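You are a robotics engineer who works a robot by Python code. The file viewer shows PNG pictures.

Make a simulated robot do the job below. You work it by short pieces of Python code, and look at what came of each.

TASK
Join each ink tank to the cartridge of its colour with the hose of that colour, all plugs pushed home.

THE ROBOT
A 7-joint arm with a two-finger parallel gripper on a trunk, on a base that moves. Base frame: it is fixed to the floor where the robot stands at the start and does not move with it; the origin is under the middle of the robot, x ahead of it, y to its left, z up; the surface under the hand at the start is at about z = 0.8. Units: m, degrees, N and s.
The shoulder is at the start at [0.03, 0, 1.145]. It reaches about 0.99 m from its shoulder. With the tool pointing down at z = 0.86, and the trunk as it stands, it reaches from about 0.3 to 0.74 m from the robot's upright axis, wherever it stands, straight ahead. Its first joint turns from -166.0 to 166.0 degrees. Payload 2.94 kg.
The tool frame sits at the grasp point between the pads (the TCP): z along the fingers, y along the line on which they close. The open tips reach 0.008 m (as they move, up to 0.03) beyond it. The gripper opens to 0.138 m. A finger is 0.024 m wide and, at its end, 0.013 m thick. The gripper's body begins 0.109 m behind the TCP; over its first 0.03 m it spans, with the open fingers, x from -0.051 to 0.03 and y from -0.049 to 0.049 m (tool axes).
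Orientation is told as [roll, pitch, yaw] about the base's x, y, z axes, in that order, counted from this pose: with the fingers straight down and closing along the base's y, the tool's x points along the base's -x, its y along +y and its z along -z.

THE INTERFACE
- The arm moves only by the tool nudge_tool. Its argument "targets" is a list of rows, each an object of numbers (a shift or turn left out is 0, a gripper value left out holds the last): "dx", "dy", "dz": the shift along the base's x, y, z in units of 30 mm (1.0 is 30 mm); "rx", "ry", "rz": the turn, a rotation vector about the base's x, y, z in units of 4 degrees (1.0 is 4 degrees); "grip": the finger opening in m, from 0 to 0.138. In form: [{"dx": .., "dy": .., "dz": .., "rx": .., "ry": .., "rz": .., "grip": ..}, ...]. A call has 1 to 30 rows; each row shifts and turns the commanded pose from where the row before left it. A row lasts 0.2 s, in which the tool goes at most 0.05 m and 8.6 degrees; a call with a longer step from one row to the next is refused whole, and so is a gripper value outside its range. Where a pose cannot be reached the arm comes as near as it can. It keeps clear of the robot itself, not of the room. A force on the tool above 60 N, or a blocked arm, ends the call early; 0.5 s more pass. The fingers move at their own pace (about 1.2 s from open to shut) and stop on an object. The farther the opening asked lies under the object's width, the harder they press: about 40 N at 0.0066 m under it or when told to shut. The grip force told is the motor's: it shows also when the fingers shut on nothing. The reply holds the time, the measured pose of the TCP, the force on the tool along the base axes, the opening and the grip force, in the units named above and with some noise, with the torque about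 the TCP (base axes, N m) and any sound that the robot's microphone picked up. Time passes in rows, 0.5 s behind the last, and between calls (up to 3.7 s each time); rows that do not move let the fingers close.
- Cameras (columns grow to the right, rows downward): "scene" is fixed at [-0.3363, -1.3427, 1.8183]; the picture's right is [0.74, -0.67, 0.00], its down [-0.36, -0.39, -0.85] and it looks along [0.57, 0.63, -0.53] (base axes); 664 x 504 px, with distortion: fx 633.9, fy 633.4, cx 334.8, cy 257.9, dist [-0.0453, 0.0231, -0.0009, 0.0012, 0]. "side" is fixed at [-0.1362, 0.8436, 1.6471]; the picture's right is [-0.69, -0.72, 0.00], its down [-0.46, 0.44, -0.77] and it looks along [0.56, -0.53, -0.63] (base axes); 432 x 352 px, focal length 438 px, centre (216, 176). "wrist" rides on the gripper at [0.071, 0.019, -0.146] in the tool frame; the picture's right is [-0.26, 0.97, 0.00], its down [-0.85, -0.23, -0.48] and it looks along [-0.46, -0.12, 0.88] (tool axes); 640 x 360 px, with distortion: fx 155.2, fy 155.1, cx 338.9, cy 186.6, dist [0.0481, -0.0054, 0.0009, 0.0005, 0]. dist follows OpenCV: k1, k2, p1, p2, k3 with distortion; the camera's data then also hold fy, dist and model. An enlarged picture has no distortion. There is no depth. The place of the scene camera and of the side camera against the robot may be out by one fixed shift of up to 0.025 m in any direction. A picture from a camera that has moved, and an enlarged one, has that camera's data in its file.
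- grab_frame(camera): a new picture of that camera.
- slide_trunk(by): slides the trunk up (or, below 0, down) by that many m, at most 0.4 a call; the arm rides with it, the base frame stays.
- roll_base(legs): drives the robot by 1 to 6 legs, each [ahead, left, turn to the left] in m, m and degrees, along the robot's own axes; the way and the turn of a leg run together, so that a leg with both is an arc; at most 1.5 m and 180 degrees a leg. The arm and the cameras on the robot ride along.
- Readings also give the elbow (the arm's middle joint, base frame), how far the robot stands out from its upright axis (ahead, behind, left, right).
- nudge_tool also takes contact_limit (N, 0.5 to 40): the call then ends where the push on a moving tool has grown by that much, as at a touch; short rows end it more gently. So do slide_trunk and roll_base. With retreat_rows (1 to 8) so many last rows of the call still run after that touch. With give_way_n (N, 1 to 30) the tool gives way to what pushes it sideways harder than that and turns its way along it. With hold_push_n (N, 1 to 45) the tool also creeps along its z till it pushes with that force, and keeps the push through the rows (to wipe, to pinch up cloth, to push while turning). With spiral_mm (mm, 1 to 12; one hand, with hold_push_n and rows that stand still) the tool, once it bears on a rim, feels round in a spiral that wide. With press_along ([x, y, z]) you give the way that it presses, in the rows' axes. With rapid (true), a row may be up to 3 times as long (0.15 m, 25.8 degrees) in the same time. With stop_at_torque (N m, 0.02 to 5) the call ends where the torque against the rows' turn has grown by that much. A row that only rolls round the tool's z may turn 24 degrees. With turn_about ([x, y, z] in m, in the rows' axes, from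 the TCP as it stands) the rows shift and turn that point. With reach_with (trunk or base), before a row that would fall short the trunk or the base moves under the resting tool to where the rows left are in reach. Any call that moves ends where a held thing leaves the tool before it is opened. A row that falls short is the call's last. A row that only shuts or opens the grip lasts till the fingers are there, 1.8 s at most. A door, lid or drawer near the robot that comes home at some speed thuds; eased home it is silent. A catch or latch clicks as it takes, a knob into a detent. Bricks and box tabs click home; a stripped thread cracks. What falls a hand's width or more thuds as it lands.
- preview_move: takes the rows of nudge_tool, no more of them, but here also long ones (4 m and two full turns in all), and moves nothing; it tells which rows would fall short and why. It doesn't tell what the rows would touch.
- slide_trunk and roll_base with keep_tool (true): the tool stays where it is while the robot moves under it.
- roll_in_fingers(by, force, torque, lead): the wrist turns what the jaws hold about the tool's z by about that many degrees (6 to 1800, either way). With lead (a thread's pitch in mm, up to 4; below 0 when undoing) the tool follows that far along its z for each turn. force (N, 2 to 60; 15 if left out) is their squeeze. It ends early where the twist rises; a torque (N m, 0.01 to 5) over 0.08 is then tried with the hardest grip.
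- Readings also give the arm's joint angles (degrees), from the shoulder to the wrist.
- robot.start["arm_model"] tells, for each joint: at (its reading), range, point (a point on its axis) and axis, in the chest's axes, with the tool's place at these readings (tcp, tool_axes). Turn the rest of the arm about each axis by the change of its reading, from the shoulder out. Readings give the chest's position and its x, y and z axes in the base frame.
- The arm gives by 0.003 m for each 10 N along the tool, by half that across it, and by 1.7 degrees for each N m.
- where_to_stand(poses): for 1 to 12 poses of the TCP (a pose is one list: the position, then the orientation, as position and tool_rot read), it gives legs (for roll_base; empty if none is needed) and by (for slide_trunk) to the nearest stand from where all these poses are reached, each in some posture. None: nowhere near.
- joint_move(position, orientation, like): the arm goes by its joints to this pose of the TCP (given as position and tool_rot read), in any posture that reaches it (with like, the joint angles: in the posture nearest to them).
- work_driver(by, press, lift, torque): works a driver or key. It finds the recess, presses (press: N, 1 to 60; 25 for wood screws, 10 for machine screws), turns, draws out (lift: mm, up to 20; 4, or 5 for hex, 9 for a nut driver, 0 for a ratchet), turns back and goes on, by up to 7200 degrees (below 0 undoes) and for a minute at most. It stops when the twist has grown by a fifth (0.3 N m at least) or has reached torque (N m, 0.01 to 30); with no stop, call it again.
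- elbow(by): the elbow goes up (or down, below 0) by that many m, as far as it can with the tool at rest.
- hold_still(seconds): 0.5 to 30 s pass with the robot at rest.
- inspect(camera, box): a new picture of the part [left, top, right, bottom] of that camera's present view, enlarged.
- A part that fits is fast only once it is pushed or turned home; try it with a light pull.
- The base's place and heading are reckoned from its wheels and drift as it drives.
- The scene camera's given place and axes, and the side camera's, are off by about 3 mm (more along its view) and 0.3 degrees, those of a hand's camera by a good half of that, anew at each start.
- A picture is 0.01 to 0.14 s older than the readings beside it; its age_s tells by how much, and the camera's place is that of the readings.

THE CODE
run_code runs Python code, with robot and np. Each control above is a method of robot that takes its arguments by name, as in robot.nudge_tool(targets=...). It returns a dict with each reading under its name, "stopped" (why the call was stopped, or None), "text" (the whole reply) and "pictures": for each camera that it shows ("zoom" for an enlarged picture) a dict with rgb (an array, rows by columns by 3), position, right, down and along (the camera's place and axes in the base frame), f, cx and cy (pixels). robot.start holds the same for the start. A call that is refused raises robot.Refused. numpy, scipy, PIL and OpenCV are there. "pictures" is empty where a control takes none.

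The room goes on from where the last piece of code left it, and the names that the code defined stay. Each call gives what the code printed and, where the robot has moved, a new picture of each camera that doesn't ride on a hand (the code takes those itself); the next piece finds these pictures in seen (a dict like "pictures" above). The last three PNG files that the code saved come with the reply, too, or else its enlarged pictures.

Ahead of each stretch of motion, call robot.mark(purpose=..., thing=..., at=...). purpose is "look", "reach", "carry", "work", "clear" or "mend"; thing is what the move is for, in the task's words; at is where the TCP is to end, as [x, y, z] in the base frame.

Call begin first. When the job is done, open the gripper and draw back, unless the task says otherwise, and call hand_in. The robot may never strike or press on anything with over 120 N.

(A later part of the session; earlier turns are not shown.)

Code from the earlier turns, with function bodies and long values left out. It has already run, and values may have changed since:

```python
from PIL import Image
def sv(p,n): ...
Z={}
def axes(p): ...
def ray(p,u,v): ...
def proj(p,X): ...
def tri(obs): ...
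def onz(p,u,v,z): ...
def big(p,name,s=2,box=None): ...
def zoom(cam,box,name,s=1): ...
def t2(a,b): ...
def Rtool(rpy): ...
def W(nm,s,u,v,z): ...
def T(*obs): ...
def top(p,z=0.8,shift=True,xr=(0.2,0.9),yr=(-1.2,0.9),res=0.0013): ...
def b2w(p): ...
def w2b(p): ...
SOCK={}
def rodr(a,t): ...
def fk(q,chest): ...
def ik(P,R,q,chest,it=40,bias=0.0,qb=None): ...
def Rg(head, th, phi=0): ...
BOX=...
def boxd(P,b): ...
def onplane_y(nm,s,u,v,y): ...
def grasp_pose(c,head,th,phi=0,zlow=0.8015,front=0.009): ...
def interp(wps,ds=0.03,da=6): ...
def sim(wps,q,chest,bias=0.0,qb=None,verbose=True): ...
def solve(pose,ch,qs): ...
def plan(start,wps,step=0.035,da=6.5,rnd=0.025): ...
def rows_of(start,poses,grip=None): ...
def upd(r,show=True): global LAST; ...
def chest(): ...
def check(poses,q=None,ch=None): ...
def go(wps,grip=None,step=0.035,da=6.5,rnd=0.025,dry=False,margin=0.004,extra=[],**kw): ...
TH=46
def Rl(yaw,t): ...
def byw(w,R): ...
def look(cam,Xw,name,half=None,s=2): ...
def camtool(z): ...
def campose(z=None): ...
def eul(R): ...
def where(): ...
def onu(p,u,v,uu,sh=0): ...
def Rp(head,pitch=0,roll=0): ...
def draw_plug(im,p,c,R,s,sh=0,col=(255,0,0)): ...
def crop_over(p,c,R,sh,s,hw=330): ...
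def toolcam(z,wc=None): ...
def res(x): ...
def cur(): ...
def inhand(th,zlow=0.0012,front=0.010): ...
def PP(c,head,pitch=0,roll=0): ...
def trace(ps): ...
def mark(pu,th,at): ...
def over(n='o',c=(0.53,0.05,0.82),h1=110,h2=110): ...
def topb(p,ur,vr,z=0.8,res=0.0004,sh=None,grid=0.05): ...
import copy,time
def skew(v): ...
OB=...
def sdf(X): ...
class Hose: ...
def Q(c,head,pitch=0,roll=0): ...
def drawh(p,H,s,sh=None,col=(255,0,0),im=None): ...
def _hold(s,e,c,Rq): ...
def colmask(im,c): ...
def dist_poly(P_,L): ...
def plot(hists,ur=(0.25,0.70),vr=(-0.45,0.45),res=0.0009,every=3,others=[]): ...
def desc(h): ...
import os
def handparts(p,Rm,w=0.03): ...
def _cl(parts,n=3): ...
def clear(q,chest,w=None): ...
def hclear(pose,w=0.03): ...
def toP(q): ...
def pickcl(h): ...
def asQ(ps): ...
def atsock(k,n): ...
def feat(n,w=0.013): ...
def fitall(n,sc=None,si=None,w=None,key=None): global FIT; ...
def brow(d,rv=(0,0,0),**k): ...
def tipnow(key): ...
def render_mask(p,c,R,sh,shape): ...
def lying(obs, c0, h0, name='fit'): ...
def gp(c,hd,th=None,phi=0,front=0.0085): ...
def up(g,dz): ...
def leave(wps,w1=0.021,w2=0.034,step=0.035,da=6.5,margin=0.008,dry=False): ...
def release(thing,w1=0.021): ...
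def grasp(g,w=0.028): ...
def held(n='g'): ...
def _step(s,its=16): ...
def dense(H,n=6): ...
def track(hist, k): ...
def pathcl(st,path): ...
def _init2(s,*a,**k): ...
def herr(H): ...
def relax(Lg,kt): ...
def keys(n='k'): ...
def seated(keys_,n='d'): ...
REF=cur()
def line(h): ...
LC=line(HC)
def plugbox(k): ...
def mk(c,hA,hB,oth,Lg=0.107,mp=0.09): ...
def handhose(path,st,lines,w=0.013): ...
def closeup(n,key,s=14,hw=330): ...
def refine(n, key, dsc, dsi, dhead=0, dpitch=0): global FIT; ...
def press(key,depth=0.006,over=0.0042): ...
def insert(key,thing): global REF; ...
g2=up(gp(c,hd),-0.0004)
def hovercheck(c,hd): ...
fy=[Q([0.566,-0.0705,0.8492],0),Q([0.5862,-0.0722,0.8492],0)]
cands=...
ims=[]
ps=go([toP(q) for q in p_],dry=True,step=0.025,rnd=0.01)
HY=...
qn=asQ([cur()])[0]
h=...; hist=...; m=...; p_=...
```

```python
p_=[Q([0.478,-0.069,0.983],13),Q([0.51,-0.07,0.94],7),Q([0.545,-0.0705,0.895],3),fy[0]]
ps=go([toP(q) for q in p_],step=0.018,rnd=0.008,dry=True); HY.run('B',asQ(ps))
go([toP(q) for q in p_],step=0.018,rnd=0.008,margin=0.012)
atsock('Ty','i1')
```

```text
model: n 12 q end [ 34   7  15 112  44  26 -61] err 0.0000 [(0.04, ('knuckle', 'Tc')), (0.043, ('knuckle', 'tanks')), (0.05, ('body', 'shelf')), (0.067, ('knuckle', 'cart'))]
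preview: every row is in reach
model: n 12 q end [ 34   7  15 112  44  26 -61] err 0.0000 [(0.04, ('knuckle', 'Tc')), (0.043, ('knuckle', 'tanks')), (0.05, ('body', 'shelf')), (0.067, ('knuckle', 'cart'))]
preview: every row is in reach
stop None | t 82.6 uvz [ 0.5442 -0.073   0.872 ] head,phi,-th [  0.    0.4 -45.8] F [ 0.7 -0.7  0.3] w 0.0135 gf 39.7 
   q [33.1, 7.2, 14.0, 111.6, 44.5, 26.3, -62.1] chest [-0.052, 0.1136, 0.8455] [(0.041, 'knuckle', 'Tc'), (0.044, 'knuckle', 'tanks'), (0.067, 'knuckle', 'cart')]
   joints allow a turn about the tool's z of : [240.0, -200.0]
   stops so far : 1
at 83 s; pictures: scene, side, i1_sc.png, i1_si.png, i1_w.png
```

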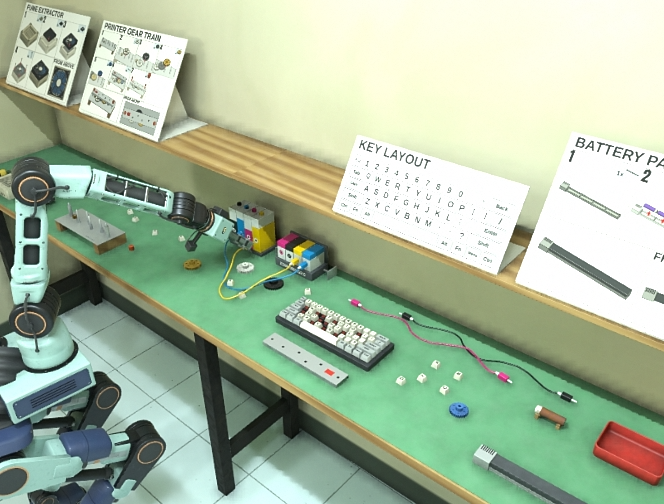

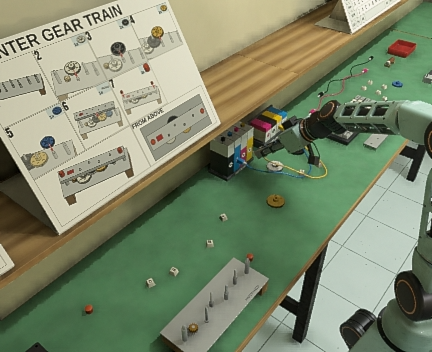

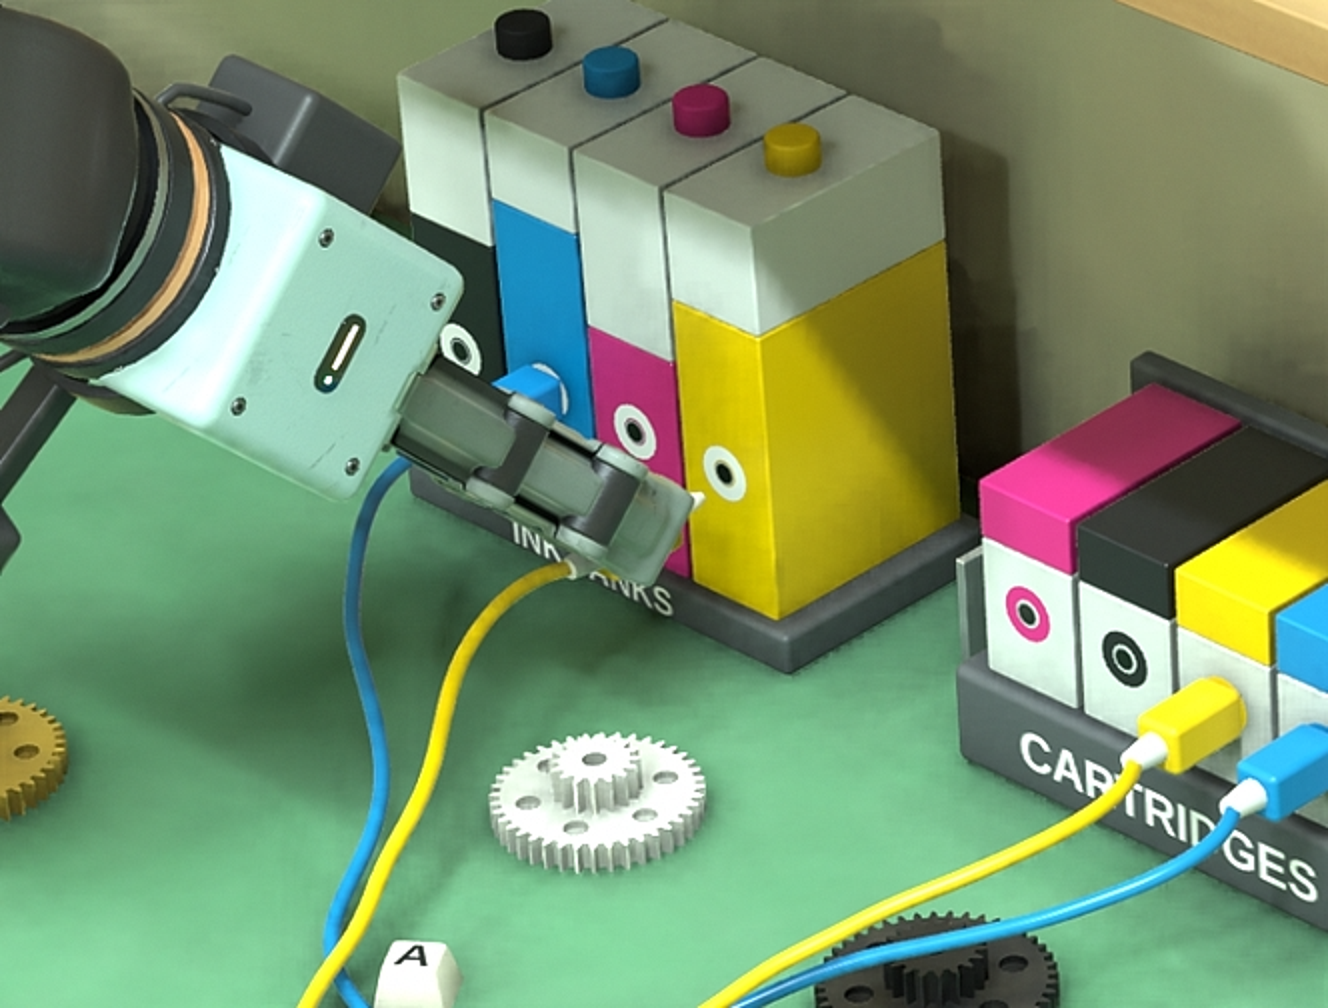

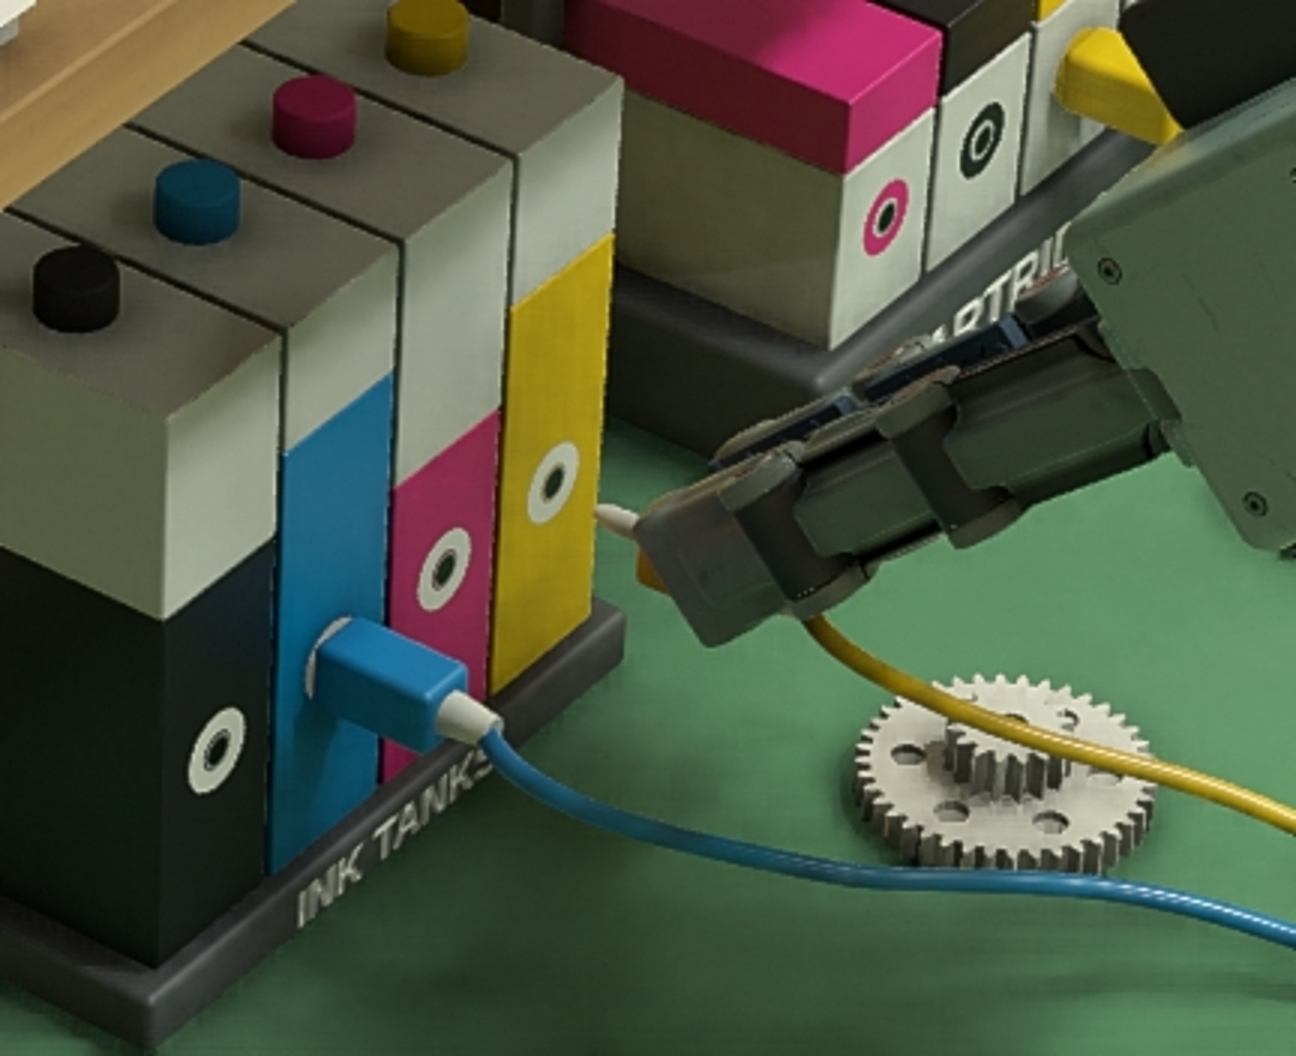

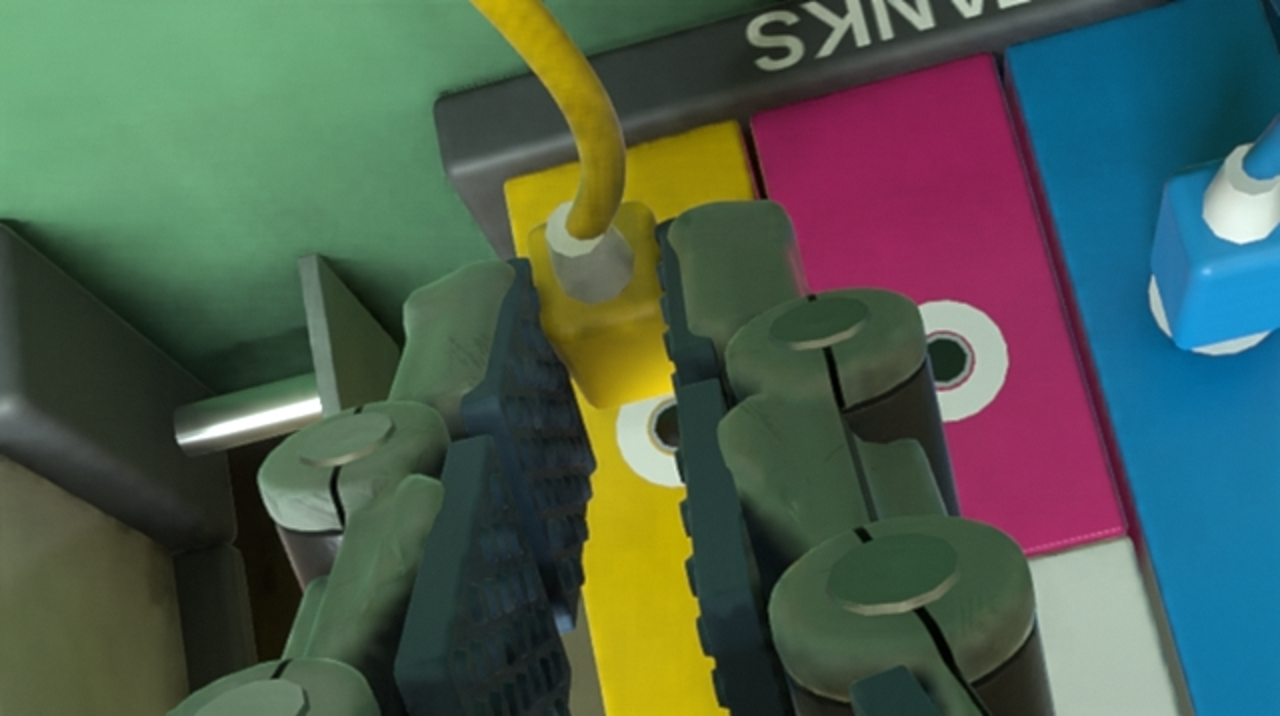

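```python
fitall('i1',sc={'Ru1':(326,237),'Ru2':(438,301),'Rd1':(238,406),'Rd2':(352,467),'tail':(571,569),'tip':(700,497)},si={'Lu2':(1109,270),'Ld2':(1255,504),'tip':(598,511)},w={'Tm':(944,360),'Ty':(678,427),'tail':(574,228),'topfront':(640,400),'botrear':(628,202)},key='Ty'); closeup('i1','Ty'); keys(); os.remove('k_sc.png')
```

```text
offset [-0.0005 -0.0014 -0.0006] [ 0.04 -0.03  0.05] inhand [-0.0005  0.      0.0001] [-0.2 -0.1  0.1] 
res [-0.2  0.3 -0.2  0.   0.2  0.1  0.2 -0.4 -1.7  0.3  0.3 -0.  -0.  -0.1  0.  -0.2 -0.5 -0.4  0.5  0.7 -0.  -0.5 -0.5 -0.3  0.7 -0.8] 
tip [ 0.5882 -0.0729  0.8469] head,pitch,roll [ 0.19 -0.07  0.26]
socket - tip (mm) [9.01 0.74 2.31]
at 83 s; pictures: fit.png, close.png, c.png
```

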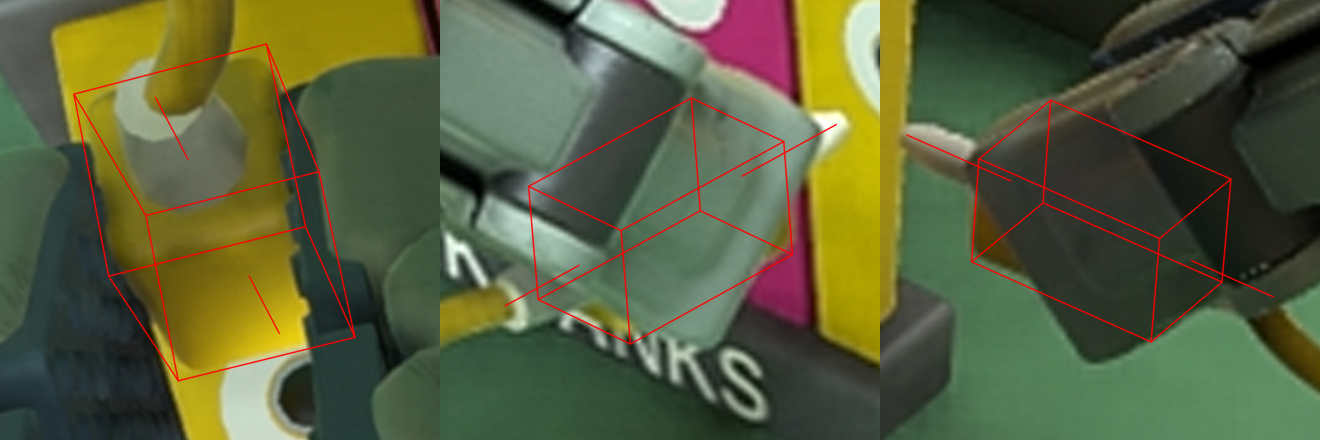

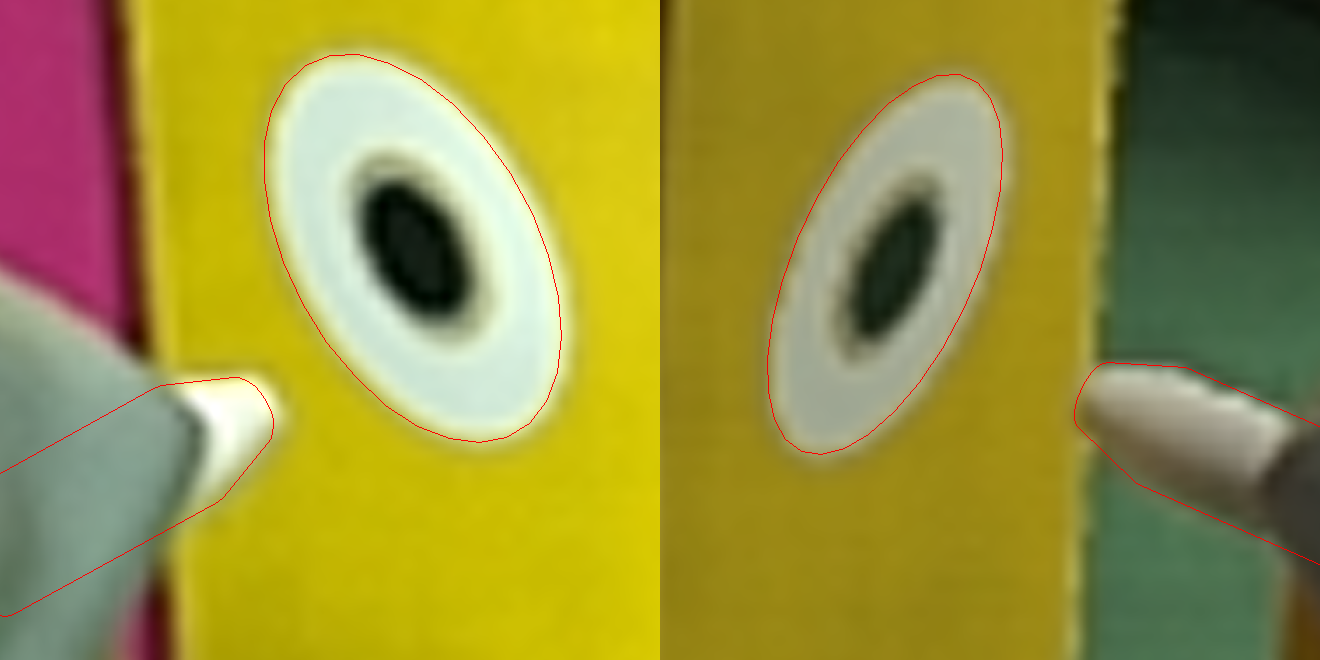

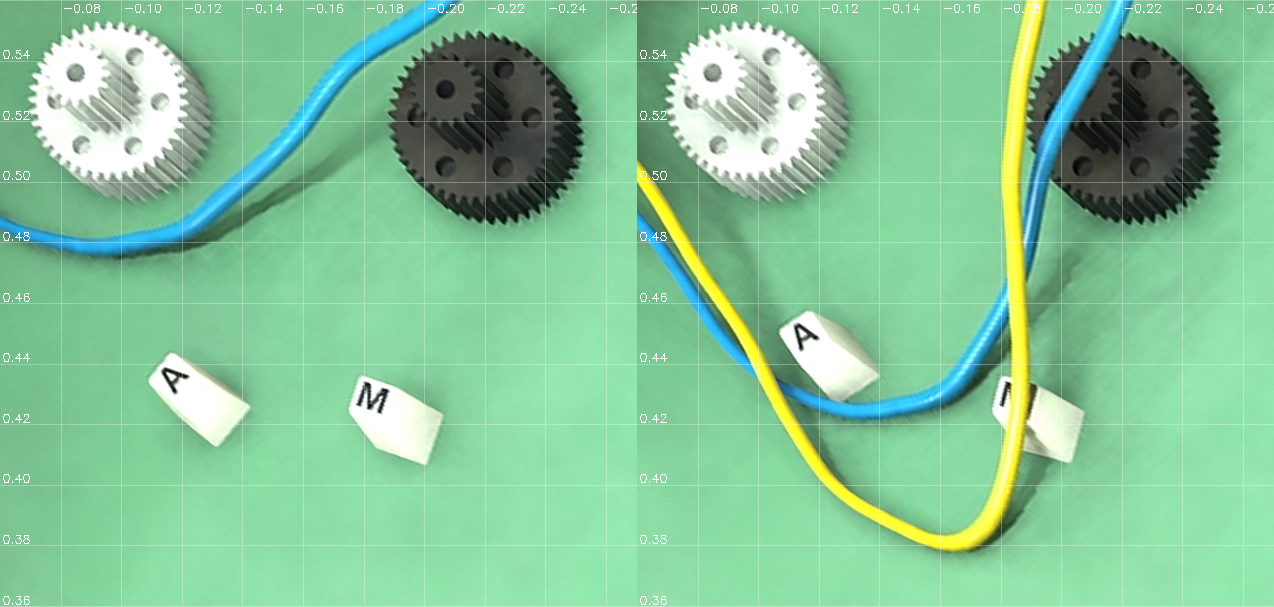

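```python
refine('i1','Ty',(3,-2),(-3,-1))
def press(key,depth=0.006,over=0.0042):
    r=upd(robot.nudge_tool(targets=[brow([(0.013-depth+over)/5,0,-0.00008])]*5+[brow([0,0,0])]*2,contact_limit=32)); tipnow(key)
    if r['stopped'] or 'snap' not in str(r.get('heard')): return False
    F=w2b(r['mean force']); back=np.clip((3-F[0])/2000,0.001,0.0095)
    r=upd(robot.nudge_tool(targets=[brow([-back/2,0,0.0])]*2+[brow([0,0,0])]*2)); tipnow(key)
    return True
print(insert('Ty','yellow hose plug into the yellow ink tank'))
look('wrist',b2w(SOCK['Ty']),'i2_w'); keys()
```

```text
tip refined by (mm) [0.14 0.   0.  ]
d [8.86 0.73 2.31] turn [ 0. -0. -0.]
stop stopped in row 5: the force on the tool changed by as much as was asked; the commanded pose now lies on the row's line, as far along as the tool got | t 84.3 uvz [ 0.553  -0.07    0.8736] head,phi,-th [  0.1   0.5 -45.8] F [-3.2 -0.6  0.5] w 0.0135 gf 39.8 
   q [31.9, 8.1, 13.8, 109.9, 42.1, 26.3, -59.1] chest [-0.052, 0.1136, 0.8454] [(0.035, 'knuckle', 'tanks'), (0.036, 'knuckle', 'Tc'), (0.063, 'knuckle', 'cart')]
   joints allow a turn about the tool's z of : [240.0, -200.0]
   stops so far : 1
   stopped in row 5 : the force on the tool changed by as much as was asked; the commanded pose now lies on the row's line, as far along as the tool got
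tip - socket (mm) [ 0.1  1.8 -0. ] torque [-0.02  0.07  0.  ]
False
at 84 s; pictures: scene, side, i2_w.png, k_sc.png, c.png
```

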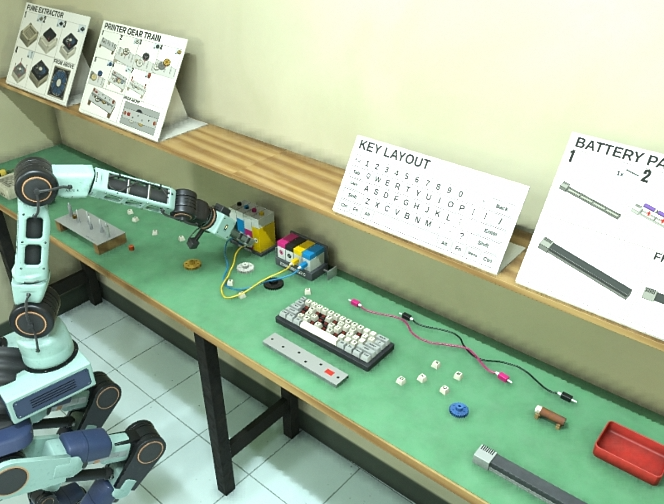

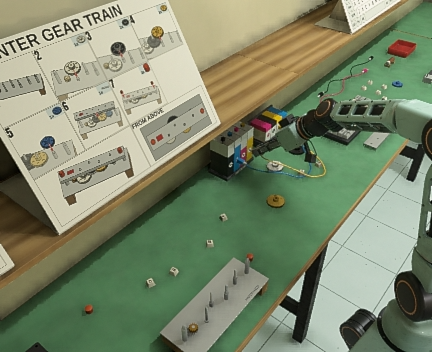

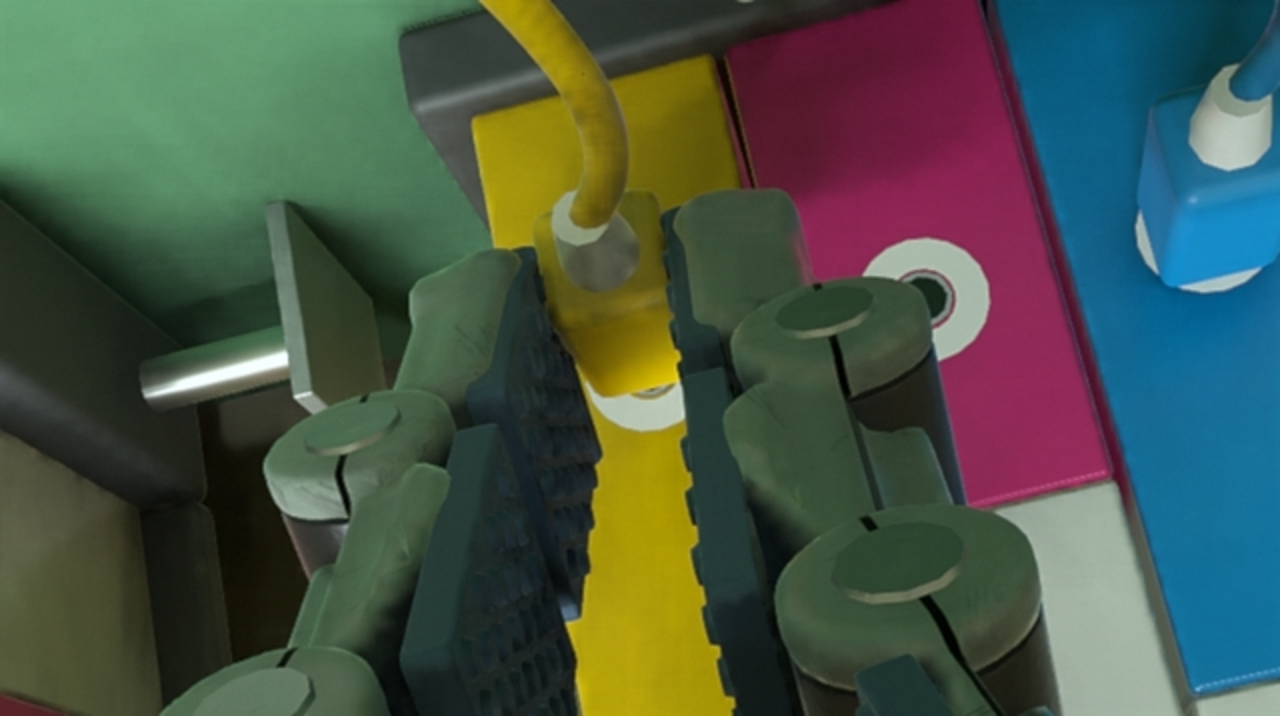

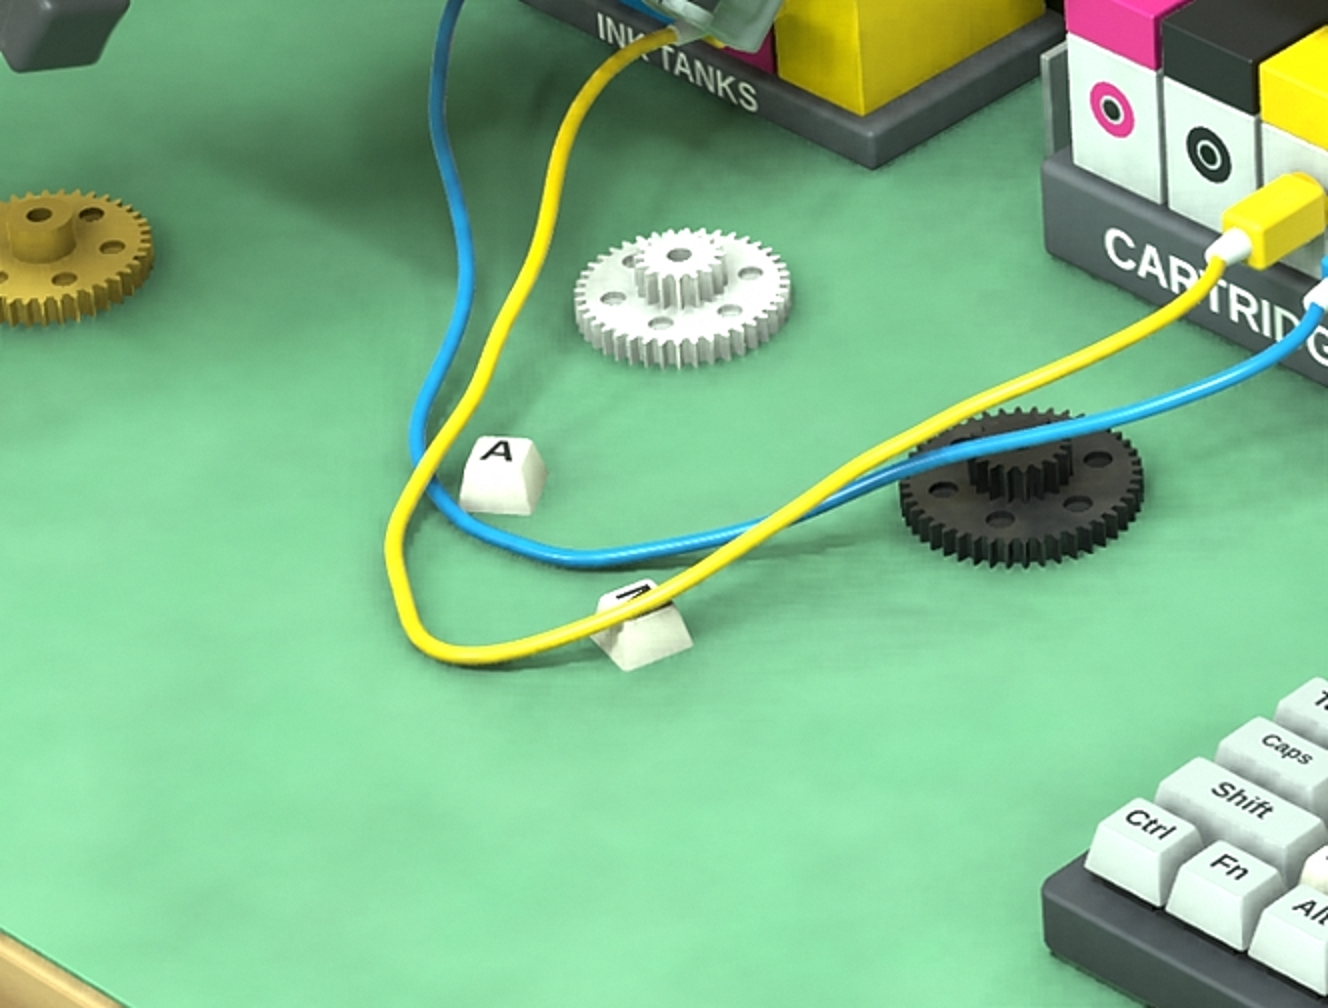

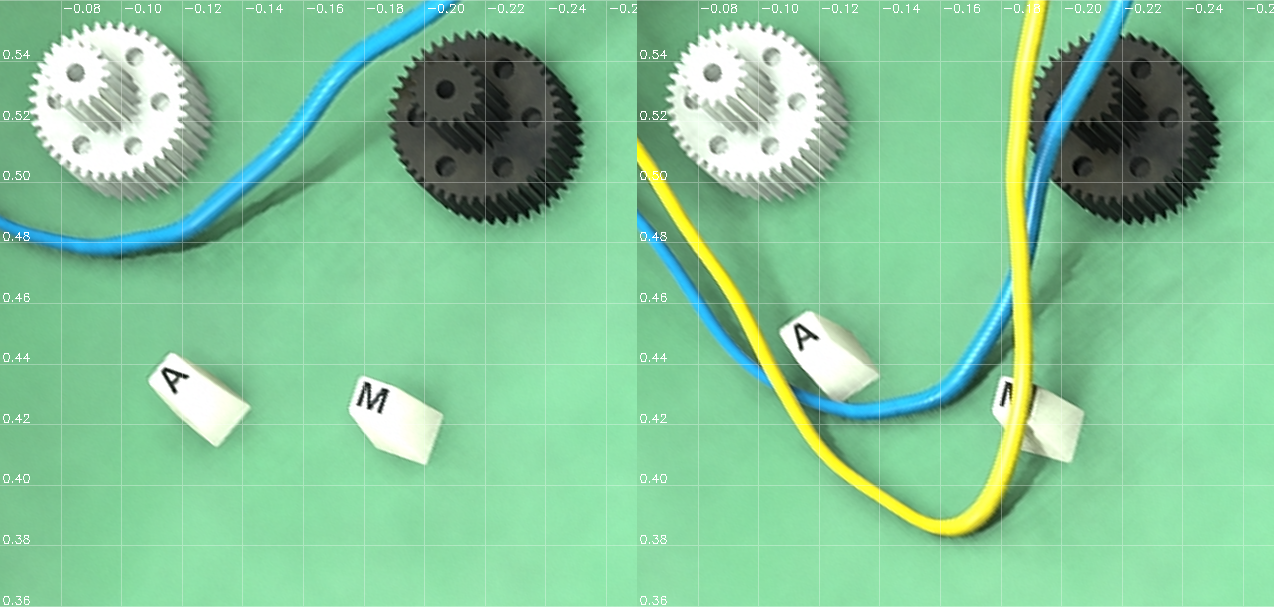

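```python
def carry_fit():
    global FIT,REF
    p,R=cur(); p0,Ra=REF; pf,Rf,hc,hR=FIT; FIT=(pf+p-p0,R@Ra.T@Rf,hc,hR); REF=(p,R)
carry_fit(); atsock('Ty','i2'); closeup('i2','Ty'); tipnow('Ty')
for n in ('sc','si','w'): os.remove('i2_'+n+'.png')
```

```text
tip - socket (mm) [ 0.1  1.8 -0. ] torque [-0.02  0.07  0.  ]
at 84 s; pictures: close.png
```

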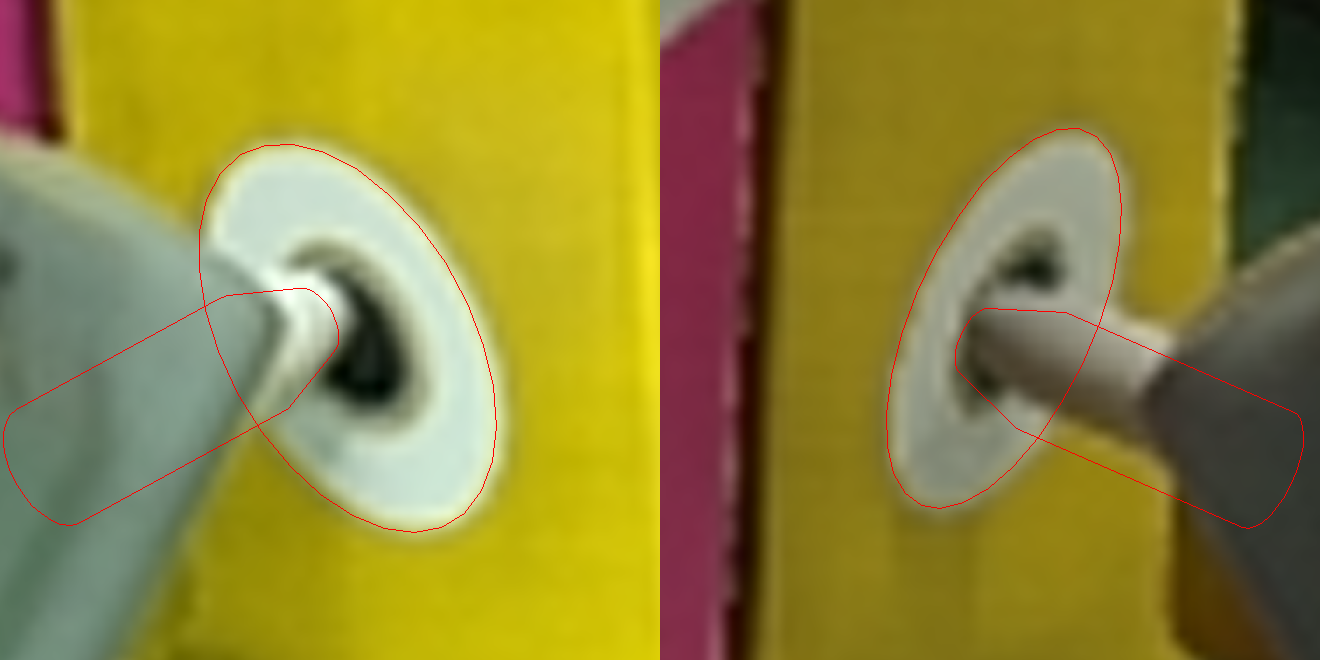

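```python
refine('i2','Ty',(1,-21),(2,-26))
r=upd(robot.nudge_tool(targets=[brow([-0.0015,-0.0013,-0.0007]),brow([0.0005,0,0])]+[brow([0.002,0,-0.00005])]*3,contact_limit=11)); tipnow('Ty')
if not r['stopped'] and w2b(r['force'])[0]>-7.5: print(press('Ty'))
look('wrist',b2w(SOCK['Ty']),'i2_w'); keys(); os.remove('k_sc.png')
```

```text
tip refined by (mm) [ 0.04 -0.16  0.98]
stop None | t 85.8 uvz [ 0.5568 -0.0721  0.8745] head,phi,-th [  0.3   0.4 -45.7] F [-2.9  2.3  0.2] w 0.0135 gf 39.5 
   q [31.7, 9.0, 13.7, 108.9, 41.7, 26.5, -58.9] chest [-0.0522, 0.1137, 0.8454] [(0.03, 'knuckle', 'tanks'), (0.035, 'knuckle', 'Tc'), (0.059, 'knuckle', 'cart')]
   joints allow a turn about the tool's z of : [240.0, -200.0]
   stops so far : 1
tip - socket (mm) [ 4.  -0.   0.8] torque [0.03 0.03 0.07]
stop None | t 87.3 uvz [ 0.564  -0.072   0.8737] head,phi,-th [  0.2   0.4 -45.4] F [-12.6   2.1   2.4] w 0.0135 gf 40.2 
   q [30.5, 10.1, 13.2, 107.3, 39.6, 26.5, -56.4] chest [-0.0522, 0.1135, 0.8451] [(0.022, 'knuckle', 'tanks'), (0.032, 'knuckle', 'Tc'), (0.055, 'knuckle', 'cart')]
   mean force : [-12.52, 0.42, 2.09]
   joints allow a turn about the tool's z of : [240.0, -200.0]
   heard : snap
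   stops so far : 1
tip - socket (mm) [11.8 -0.4  0.3] torque [0.06 0.18 0.05]
stop None | t 88.2 uvz [ 0.5638 -0.0719  0.8733] head,phi,-th [  0.3   0.3 -45.9] F [ 3.3  1.  -0.9] w 0.0135 gf 40.0 
   q [31.1, 9.7, 13.7, 108.1, 41.1, 25.8, -58.0] chest [-0.052, 0.1128, 0.8443] [(0.024, 'knuckle', 'tanks'), (0.033, 'knuckle', 'Tc'), (0.055, 'knuckle', 'cart')]
   mean force : [2.95, 0.73, -0.83]
   joints allow a turn about the tool's z of : [240.0, -200.0]
   stops so far : 1
tip - socket (mm) [11.5 -0.4  0.1] torque [ 0.02 -0.03 -0.02]
True
at 88 s; pictures: scene, side, i2_w.png, c.png
```

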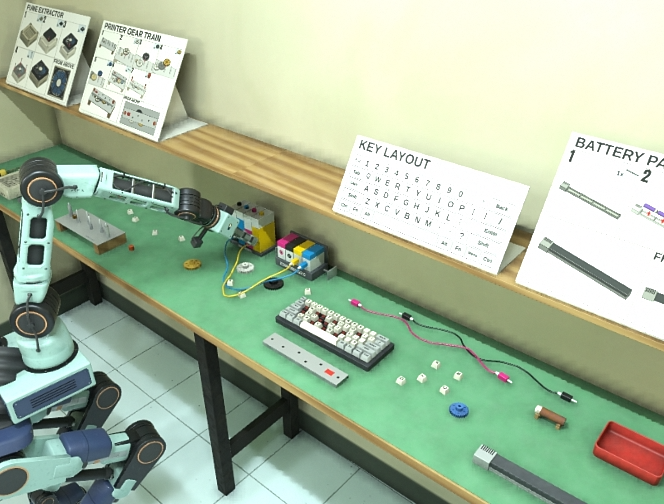

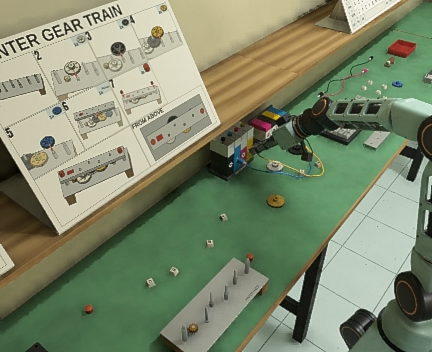

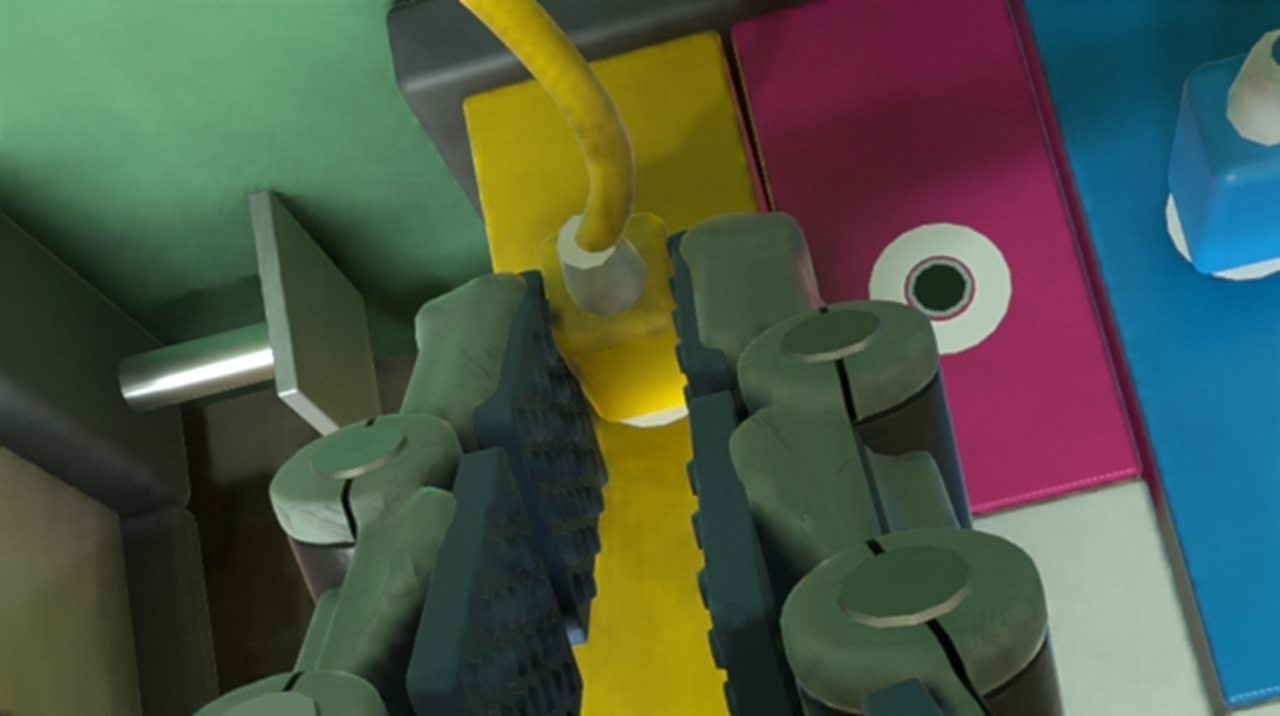

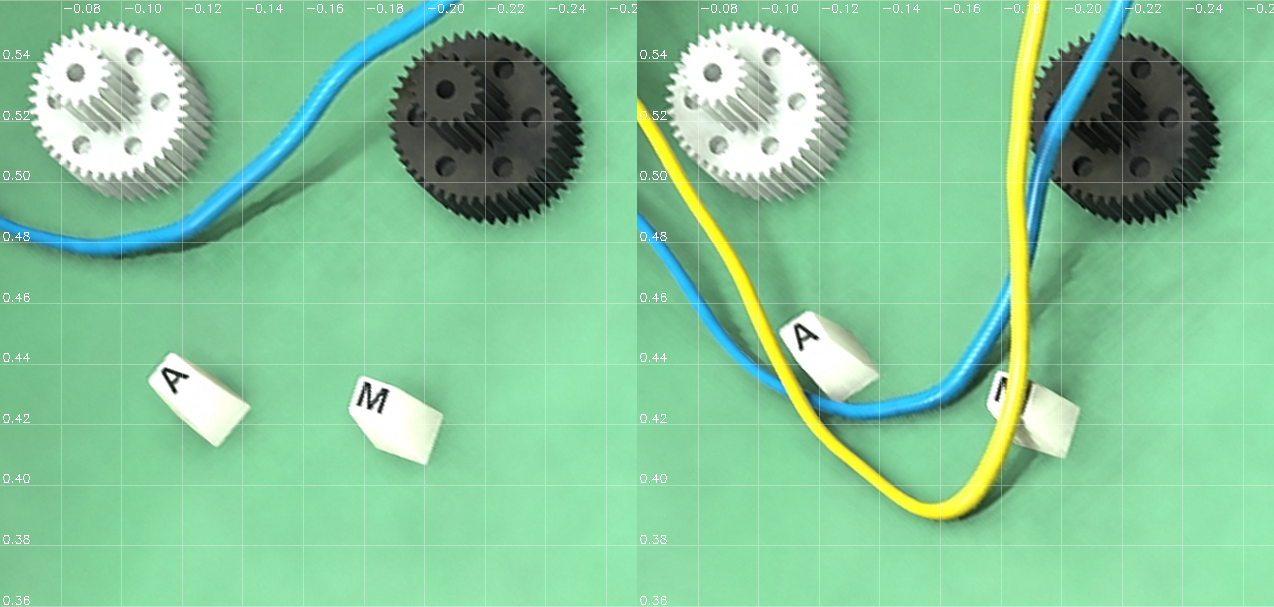

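```python
release('yellow hose plug in the yellow ink tank'); seated(['Tc','Ty','Cy','Cc'])
HY.run('B',[fy[1]]); LY=line(HY); OB.append(plugbox('Ty')); BOX['Ty']=plugbox('Ty')
look('scene',b2w([0.58,-0.40,0.81]),'R_sc'); look('side',b2w([0.58,-0.42,0.81]),'R_si',s=3)
Image.fromarray(topb(Z['R_sc'],(0.47,0.70),(-0.55,-0.22),0.8,0.0003,grid=0.02)).save('a.png'); os.remove('R_si.png')
```

```text
stop None | t 89.9 uvz [ 0.5473 -0.073   0.8989] head,phi,-th [  0.2   0.3 -45.9] F [-0.3  0.2 -0.5] w 0.0209 gf 0.0 
   q [31.7, 6.1, 12.6, 108.3, 39.7, 29.6, -56.2] chest [-0.0522, 0.1127, 0.8443] [(0.041, 'knuckle', 'tanks'), (0.052, 'knuckle', 'Tc'), (0.06, 'body', 'shelf')]
   joints allow a turn about the tool's z of : [230.0, -120.0]
   stops so far : 1
at 90 s; pictures: scene, side, d_seat.png, R_sc.png, a.png
```

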